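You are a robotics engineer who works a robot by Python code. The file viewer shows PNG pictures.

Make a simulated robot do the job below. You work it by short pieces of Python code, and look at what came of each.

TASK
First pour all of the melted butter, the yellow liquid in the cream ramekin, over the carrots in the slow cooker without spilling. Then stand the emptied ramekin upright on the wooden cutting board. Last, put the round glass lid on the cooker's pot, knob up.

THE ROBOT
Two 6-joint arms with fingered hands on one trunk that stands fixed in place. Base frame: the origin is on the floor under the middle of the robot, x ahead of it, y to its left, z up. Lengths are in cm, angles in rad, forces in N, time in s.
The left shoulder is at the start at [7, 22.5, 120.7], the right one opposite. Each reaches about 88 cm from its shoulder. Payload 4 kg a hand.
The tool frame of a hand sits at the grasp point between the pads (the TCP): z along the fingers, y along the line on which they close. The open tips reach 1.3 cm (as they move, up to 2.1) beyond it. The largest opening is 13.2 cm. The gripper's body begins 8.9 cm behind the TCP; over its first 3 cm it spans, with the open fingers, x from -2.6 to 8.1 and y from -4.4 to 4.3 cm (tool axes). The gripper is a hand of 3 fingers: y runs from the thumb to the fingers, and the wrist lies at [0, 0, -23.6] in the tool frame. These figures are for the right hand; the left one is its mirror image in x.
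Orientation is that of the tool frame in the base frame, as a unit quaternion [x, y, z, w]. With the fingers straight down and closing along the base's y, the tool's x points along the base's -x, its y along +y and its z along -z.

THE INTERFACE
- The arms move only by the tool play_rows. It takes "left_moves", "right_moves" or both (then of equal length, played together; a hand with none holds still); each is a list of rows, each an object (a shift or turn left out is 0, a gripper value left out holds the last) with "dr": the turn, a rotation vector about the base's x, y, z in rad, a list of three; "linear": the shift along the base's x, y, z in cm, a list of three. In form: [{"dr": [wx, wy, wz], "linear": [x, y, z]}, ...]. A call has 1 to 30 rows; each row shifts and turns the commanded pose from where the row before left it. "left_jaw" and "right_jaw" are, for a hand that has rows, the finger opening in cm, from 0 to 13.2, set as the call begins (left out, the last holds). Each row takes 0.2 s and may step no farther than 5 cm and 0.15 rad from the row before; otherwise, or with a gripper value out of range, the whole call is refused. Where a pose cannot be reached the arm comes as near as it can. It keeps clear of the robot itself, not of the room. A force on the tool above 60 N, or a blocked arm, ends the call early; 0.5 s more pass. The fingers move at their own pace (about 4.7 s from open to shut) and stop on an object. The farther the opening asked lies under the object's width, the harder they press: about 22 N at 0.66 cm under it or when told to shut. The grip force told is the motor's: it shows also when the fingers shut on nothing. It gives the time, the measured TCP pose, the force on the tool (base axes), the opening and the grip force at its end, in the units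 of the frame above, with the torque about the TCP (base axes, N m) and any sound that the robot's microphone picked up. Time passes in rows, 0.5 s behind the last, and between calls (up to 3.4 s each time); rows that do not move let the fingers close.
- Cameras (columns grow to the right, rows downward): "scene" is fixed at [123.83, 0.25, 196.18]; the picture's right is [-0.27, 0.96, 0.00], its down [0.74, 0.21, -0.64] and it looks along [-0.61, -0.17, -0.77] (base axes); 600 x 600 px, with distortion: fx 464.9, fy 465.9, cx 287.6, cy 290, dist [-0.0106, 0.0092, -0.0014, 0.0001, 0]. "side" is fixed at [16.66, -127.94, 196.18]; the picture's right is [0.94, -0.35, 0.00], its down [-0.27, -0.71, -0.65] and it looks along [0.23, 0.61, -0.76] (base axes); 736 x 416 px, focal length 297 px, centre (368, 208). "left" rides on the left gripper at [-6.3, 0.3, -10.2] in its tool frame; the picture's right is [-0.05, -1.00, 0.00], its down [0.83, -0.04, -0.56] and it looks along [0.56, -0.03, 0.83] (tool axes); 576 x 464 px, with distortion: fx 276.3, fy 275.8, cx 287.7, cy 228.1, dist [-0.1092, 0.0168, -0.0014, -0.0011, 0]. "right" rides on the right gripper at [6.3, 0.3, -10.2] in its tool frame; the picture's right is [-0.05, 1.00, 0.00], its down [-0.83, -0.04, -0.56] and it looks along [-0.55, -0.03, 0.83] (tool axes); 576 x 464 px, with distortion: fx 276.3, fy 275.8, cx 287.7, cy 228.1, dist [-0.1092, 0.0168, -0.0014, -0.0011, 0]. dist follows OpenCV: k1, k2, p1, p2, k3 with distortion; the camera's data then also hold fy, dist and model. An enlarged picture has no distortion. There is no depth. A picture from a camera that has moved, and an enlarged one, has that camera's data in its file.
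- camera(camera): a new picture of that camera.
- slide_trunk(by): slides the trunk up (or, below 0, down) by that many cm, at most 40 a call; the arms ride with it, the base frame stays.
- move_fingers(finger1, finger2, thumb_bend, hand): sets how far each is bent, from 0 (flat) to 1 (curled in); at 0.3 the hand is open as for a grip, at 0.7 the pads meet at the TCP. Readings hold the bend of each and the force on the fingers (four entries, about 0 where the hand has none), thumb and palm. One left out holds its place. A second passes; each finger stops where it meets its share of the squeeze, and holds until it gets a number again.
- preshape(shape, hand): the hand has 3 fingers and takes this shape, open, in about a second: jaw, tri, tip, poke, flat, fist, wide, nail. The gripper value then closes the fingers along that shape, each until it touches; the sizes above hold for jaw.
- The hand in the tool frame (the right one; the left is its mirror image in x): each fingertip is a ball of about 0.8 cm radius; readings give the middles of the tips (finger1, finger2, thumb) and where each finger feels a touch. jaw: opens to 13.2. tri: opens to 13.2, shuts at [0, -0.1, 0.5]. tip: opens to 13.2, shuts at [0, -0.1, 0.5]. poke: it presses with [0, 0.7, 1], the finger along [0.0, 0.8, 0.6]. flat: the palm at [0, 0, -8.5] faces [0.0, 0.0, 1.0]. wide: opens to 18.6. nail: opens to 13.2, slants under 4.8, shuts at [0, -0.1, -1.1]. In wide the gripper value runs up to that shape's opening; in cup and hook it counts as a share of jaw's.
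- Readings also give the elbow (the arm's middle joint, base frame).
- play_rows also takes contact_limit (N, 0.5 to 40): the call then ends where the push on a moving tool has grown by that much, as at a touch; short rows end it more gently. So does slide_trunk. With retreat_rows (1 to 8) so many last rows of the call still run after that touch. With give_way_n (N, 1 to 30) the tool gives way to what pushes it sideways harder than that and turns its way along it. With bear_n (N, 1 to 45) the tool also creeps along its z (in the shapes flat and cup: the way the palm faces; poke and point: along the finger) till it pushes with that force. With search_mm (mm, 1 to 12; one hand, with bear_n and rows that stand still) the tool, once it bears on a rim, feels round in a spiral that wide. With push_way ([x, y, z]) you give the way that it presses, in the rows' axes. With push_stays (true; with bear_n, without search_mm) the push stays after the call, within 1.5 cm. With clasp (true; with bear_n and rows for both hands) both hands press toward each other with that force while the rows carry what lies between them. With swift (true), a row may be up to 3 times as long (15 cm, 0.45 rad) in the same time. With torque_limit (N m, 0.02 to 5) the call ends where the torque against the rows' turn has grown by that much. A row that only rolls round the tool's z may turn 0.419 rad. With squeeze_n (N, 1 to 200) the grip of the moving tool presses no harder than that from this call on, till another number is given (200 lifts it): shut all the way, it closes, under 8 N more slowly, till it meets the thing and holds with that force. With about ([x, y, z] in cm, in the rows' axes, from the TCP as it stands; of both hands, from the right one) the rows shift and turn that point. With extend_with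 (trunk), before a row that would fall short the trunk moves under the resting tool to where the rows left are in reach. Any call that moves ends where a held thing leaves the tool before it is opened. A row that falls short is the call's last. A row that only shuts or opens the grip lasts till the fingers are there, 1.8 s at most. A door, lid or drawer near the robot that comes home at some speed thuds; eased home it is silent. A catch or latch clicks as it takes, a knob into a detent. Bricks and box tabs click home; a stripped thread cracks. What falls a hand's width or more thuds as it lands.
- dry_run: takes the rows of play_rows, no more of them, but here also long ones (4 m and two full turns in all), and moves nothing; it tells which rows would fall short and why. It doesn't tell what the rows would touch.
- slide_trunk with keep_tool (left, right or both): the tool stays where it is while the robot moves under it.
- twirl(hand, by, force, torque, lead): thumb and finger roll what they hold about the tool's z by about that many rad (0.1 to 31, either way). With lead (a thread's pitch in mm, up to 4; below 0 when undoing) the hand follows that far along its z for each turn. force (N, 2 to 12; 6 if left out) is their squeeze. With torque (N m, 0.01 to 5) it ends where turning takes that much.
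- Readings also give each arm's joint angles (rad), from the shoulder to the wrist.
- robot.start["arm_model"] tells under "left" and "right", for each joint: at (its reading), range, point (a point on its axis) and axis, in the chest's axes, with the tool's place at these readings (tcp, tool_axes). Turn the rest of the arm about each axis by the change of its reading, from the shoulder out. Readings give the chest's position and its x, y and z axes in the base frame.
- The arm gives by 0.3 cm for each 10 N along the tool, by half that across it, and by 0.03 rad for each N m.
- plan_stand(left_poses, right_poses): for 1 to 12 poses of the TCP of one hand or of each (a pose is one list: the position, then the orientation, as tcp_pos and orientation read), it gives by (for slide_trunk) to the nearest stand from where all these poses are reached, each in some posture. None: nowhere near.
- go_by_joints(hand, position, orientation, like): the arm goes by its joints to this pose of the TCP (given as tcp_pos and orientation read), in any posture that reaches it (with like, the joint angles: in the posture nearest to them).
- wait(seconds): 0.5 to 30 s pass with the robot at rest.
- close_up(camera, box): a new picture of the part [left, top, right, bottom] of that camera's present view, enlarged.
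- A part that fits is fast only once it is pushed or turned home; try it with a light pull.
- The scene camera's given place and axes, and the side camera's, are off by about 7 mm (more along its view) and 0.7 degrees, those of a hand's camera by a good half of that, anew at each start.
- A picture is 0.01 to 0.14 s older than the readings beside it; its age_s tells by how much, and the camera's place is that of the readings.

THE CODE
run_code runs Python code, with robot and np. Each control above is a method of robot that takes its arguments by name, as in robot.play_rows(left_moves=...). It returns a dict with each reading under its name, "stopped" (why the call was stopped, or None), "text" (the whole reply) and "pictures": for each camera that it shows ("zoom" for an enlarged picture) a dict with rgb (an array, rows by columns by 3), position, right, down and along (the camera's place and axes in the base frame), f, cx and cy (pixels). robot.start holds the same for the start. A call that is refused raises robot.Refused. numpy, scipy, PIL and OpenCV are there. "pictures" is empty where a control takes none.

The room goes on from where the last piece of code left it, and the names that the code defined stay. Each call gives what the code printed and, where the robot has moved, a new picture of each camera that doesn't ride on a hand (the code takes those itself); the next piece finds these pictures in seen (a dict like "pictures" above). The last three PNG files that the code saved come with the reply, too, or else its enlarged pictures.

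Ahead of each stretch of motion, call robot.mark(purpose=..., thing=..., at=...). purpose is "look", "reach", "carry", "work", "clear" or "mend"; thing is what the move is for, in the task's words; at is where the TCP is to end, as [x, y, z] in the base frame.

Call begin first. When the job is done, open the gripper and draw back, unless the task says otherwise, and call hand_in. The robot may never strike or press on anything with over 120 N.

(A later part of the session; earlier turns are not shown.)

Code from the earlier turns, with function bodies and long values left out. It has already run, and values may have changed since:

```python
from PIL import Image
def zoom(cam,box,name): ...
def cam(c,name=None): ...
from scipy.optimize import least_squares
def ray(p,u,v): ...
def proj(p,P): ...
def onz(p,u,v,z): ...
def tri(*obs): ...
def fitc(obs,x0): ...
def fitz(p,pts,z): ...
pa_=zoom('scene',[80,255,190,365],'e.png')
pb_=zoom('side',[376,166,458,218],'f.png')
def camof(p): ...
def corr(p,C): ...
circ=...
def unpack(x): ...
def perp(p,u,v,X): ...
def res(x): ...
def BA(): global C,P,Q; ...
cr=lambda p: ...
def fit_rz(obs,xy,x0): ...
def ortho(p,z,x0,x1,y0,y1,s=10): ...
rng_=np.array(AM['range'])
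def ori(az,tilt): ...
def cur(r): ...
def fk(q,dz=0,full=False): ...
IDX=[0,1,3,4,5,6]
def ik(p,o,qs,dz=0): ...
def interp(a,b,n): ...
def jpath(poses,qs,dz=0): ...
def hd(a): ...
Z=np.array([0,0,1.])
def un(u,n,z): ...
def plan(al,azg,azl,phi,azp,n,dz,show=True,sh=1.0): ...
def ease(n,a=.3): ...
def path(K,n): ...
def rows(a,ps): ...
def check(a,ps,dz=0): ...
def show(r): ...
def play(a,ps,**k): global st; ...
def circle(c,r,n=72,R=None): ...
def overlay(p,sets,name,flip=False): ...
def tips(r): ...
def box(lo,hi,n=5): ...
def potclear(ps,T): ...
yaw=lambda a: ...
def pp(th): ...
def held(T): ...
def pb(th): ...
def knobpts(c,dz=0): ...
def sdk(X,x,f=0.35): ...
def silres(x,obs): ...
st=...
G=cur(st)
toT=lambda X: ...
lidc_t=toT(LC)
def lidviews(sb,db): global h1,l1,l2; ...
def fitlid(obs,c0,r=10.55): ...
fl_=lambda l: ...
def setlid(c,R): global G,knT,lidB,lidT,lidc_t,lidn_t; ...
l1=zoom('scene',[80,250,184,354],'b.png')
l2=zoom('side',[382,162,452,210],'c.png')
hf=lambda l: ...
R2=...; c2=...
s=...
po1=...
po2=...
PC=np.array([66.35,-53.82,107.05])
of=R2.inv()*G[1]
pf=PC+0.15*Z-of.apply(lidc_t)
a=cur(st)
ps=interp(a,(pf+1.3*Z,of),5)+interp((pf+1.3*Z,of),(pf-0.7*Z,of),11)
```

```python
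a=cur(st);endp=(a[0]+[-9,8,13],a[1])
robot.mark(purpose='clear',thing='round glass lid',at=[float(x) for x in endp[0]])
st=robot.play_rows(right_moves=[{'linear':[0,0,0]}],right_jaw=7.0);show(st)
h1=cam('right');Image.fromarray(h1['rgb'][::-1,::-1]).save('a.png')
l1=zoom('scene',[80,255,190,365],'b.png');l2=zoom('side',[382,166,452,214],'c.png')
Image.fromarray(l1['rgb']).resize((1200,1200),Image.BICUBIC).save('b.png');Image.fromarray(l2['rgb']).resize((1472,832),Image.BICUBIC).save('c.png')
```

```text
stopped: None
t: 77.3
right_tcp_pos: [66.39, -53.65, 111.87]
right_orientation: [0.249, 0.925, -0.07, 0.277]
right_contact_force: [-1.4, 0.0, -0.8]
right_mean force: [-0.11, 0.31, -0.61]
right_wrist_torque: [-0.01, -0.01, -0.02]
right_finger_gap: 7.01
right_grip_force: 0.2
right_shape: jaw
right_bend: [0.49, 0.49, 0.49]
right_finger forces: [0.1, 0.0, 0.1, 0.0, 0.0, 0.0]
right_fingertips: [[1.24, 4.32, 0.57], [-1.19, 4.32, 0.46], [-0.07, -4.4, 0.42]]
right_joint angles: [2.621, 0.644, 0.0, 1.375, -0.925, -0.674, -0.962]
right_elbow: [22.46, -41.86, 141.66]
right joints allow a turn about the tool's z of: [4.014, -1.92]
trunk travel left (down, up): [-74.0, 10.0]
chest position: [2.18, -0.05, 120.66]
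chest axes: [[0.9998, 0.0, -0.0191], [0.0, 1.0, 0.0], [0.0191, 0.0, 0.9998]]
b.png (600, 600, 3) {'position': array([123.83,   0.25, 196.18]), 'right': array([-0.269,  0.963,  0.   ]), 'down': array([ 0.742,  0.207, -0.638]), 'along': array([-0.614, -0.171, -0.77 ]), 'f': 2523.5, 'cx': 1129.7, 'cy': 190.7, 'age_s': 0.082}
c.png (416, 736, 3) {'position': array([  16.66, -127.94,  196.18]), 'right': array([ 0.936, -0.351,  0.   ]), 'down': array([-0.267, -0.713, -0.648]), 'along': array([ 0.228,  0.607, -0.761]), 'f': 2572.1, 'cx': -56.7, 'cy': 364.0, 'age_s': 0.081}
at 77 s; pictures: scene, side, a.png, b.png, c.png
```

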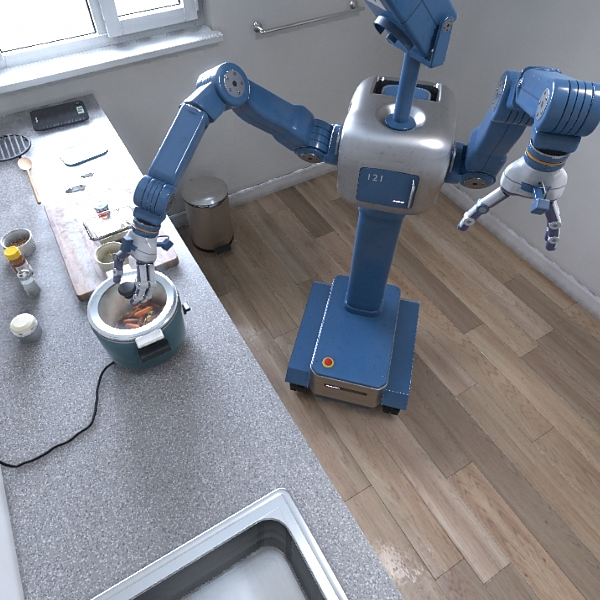

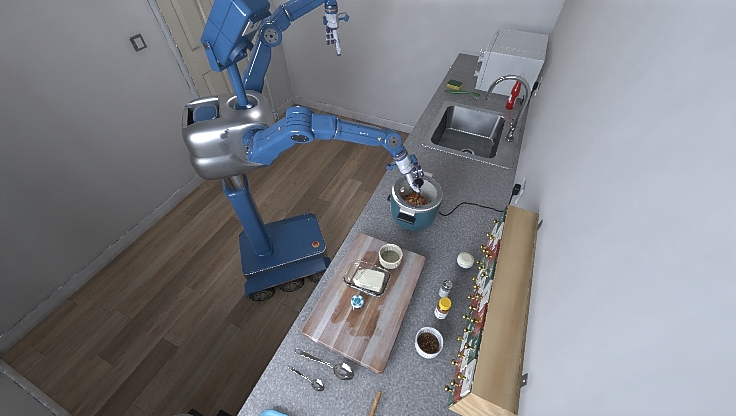

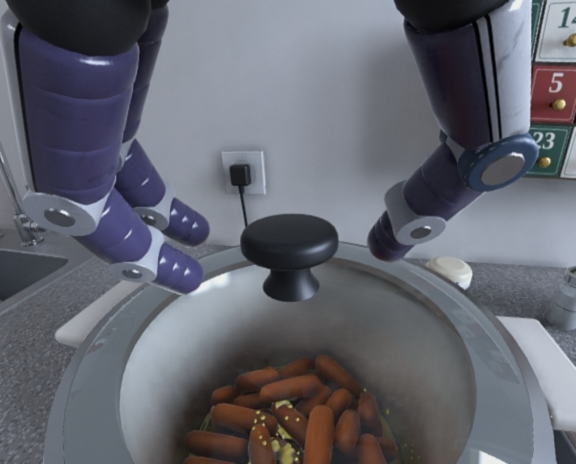

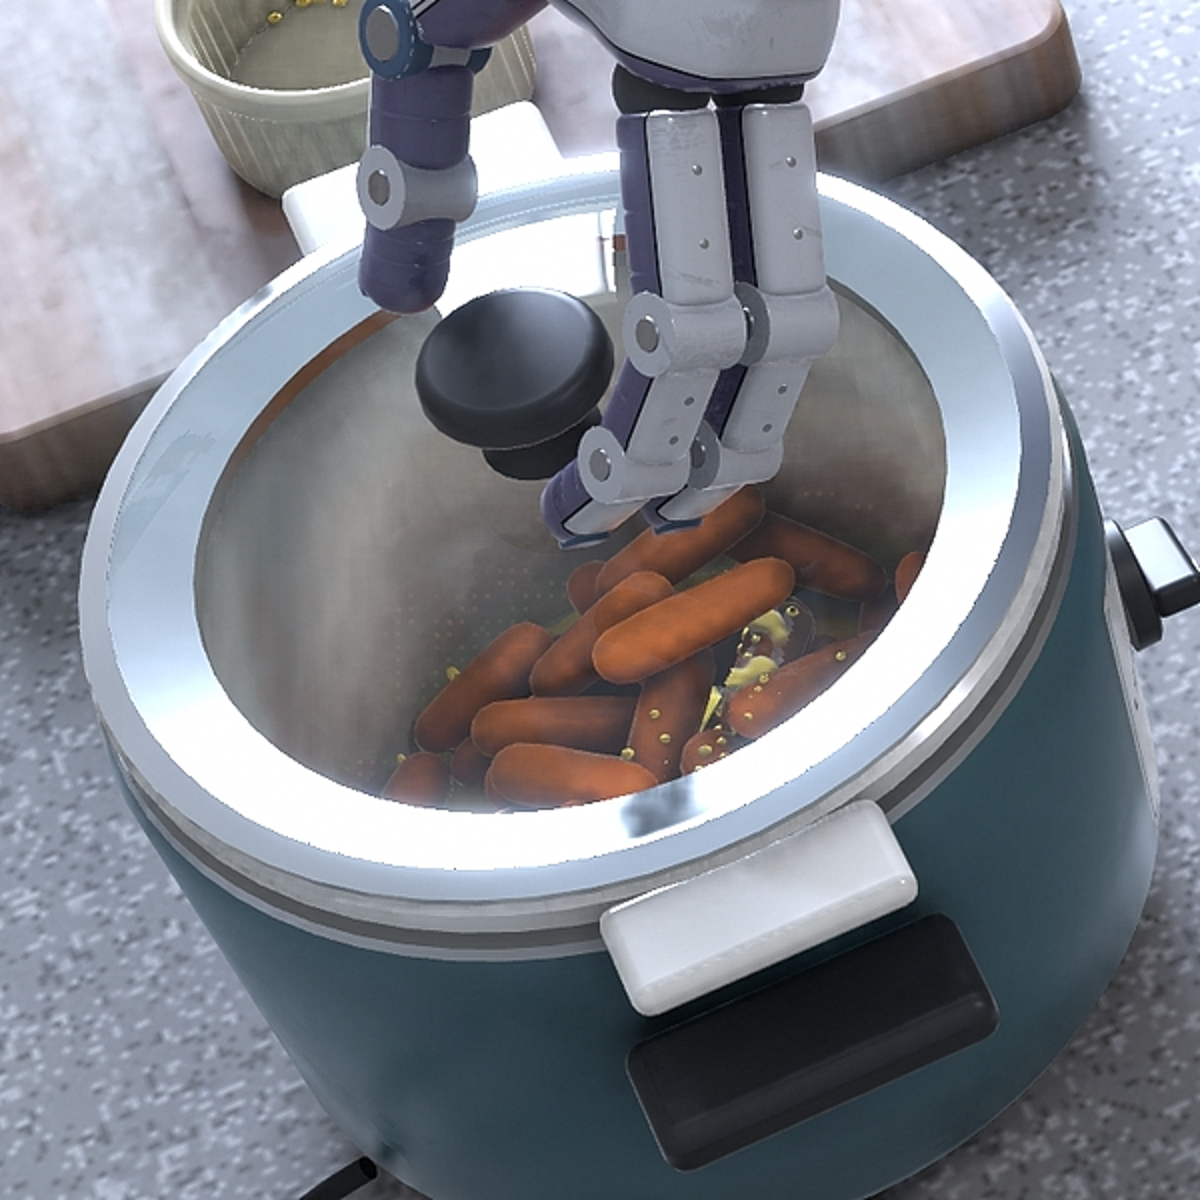

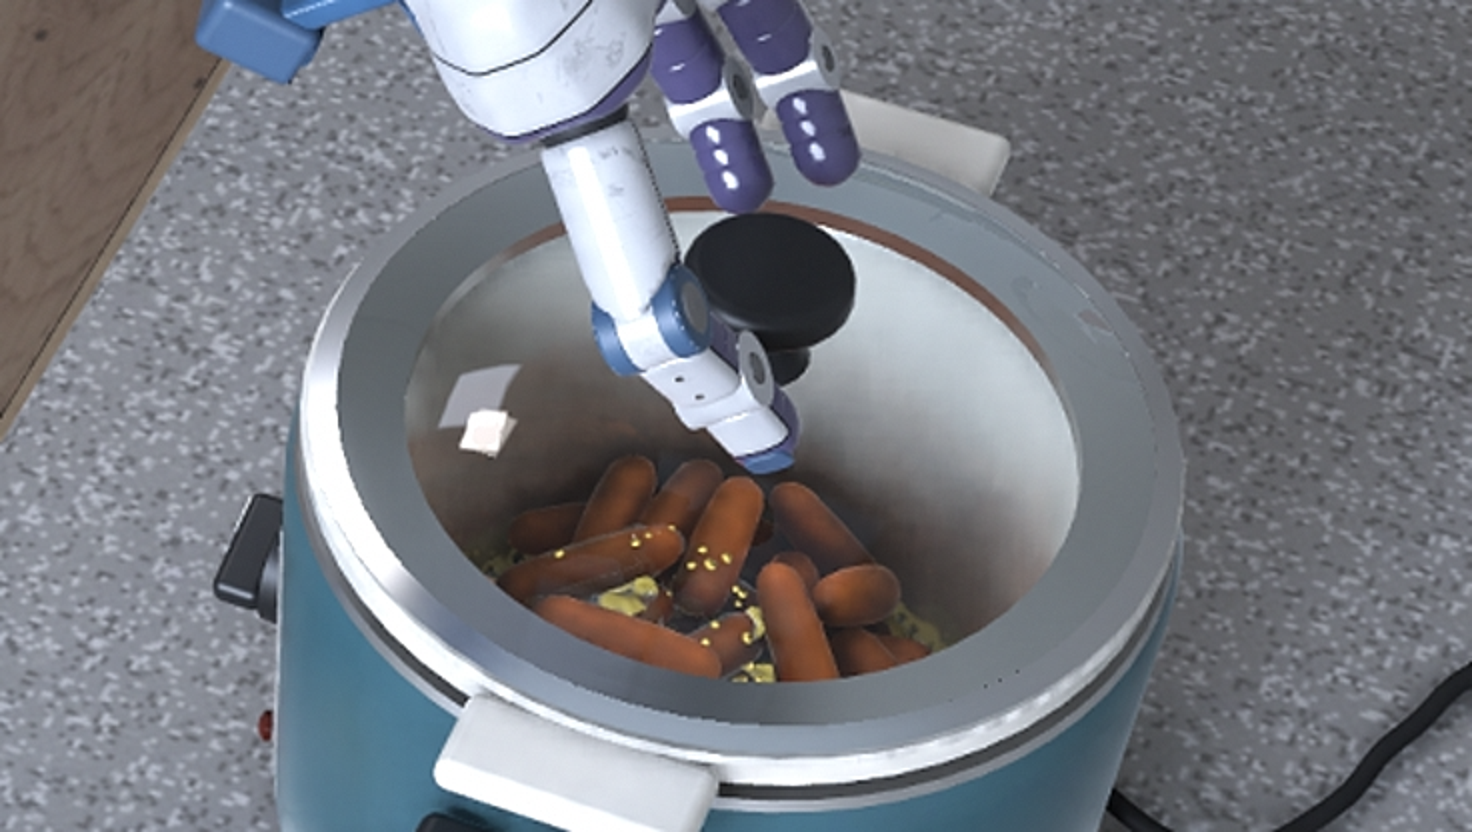

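```python
a=cur(st);endp=(a[0]+[-4.5,12,13],a[1])
ps=path([a,(a[0]+[-1.3,1,5],a[1]),endp],12);J=check(a,ps)
assert (np.minimum(J-rng_[:,0],rng_[:,1]-J)[:,IDX].min())>0.02
robot.mark(purpose='clear',thing='round glass lid',at=[float(x) for x in endp[0]])
play(a,ps,right_jaw=13.2)
f1=zoom('scene',[60,190,240,370],'a.png')
f2=zoom('side',[335,160,475,290],'b.png')
fs=cam('scene');Image.fromarray(np.hstack([robot.start['pictures']['scene']['rgb'],fs['rgb']])).save('c.png')
```

```text
max step 2.43 0.0 ikerr 0.0 margin [0.04 0.77 0.95 1.94 1.15 2.01] dq [0.04 0.05 0.03 0.03 0.04 0.02]
every row is in reach
right fingertips at the last pose, as now bent (base frame): [[63.4, -37.5, 123.9], [65.1, -38.5, 125.2], [59.9, -45.5, 124.6]]
stopped: None
t: 80.4
right_tcp_pos: [61.7, -41.57, 124.9]
right_orientation: [0.249, 0.924, -0.071, 0.282]
right_contact_force: [-0.3, -0.2, 0.9]
right_wrist_torque: [0.01, 0.0, 0.02]
right_finger_gap: 13.16
right_grip_force: 0.0
right_shape: jaw
right_bend: [0.3, 0.3, 0.3]
right_finger forces: [0.1, 0.0, 0.0, 0.1, 0.0, 0.0]
right_fingertips: [[1.21, 7.43, 0.55], [-1.14, 7.47, 0.44], [-0.01, -7.55, 0.33]]
right_joint angles: [2.939, 0.37, 0.0, 1.585, -0.745, -0.846, -0.86]
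right_elbow: [15.89, -34.07, 149.52]
right joints allow a turn about the tool's z of: [3.84, -2.094]
trunk travel left (down, up): [-74.0, 10.0]
chest position: [2.18, -0.05, 120.66]
chest axes: [[0.9998, 0.0, -0.0191], [0.0, 1.0, 0.0], [0.0191, 0.0, 0.9998]]
err [-0.19  0.08  0.03] [-0.004 -0.009 -0.   ]
a.png (600, 600, 3) {'position': array([123.83,   0.25, 196.18]), 'right': array([-0.269,  0.963,  0.   ]), 'down': array([ 0.742,  0.207, -0.638]), 'along': array([-0.614, -0.171, -0.77 ]), 'f': 1544.6, 'cx': 758.1, 'cy': 332.4, 'age_s': 0.033}
b.png (416, 736, 3) {'position': array([  16.66, -127.94,  196.18]), 'right': array([ 0.936, -0.351,  0.   ]), 'down': array([-0.267, -0.713, -0.648]), 'along': array([ 0.228,  0.607, -0.761]), 'f': 949.7, 'cx': 249.6, 'cy': 153.6, 'age_s': 0.098}
at 80 s; pictures: scene, side, a.png, b.png, c.png
```

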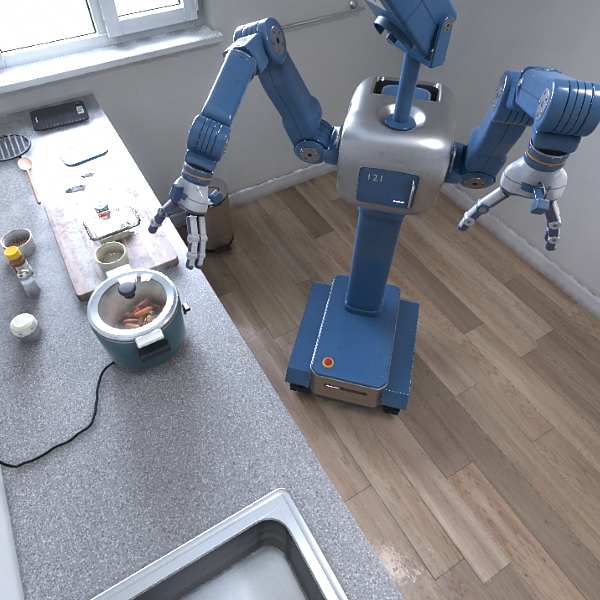

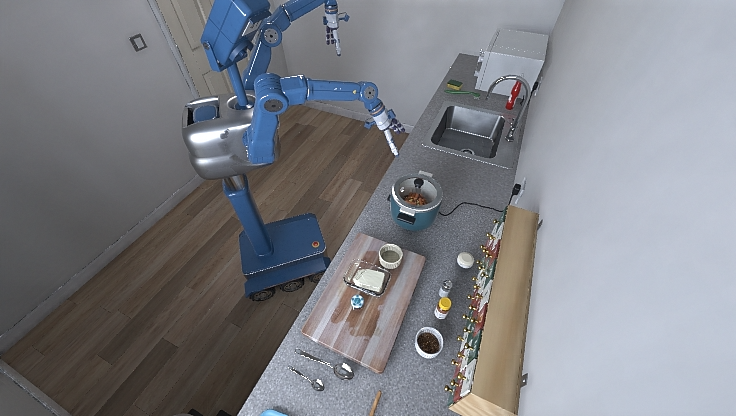

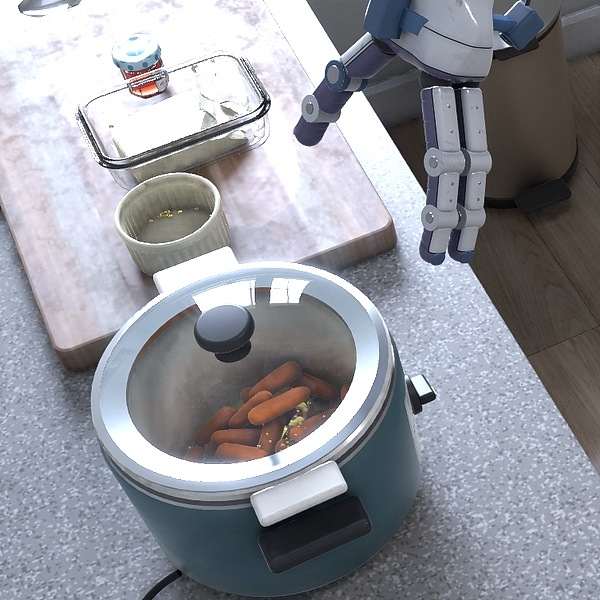

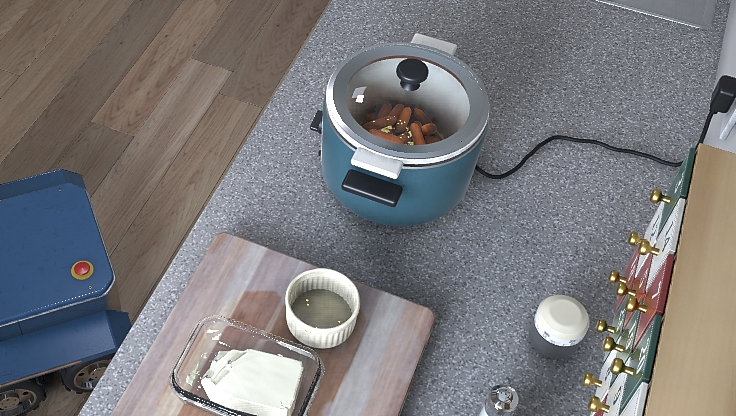

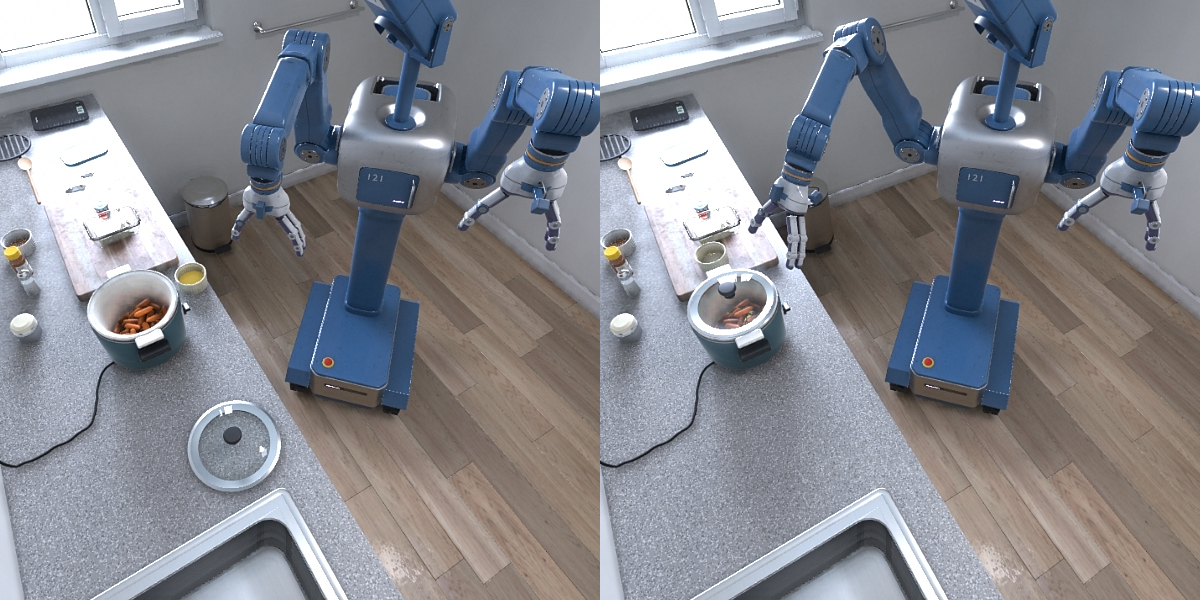

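Request:
hand_in()

```text
Handed in.
```

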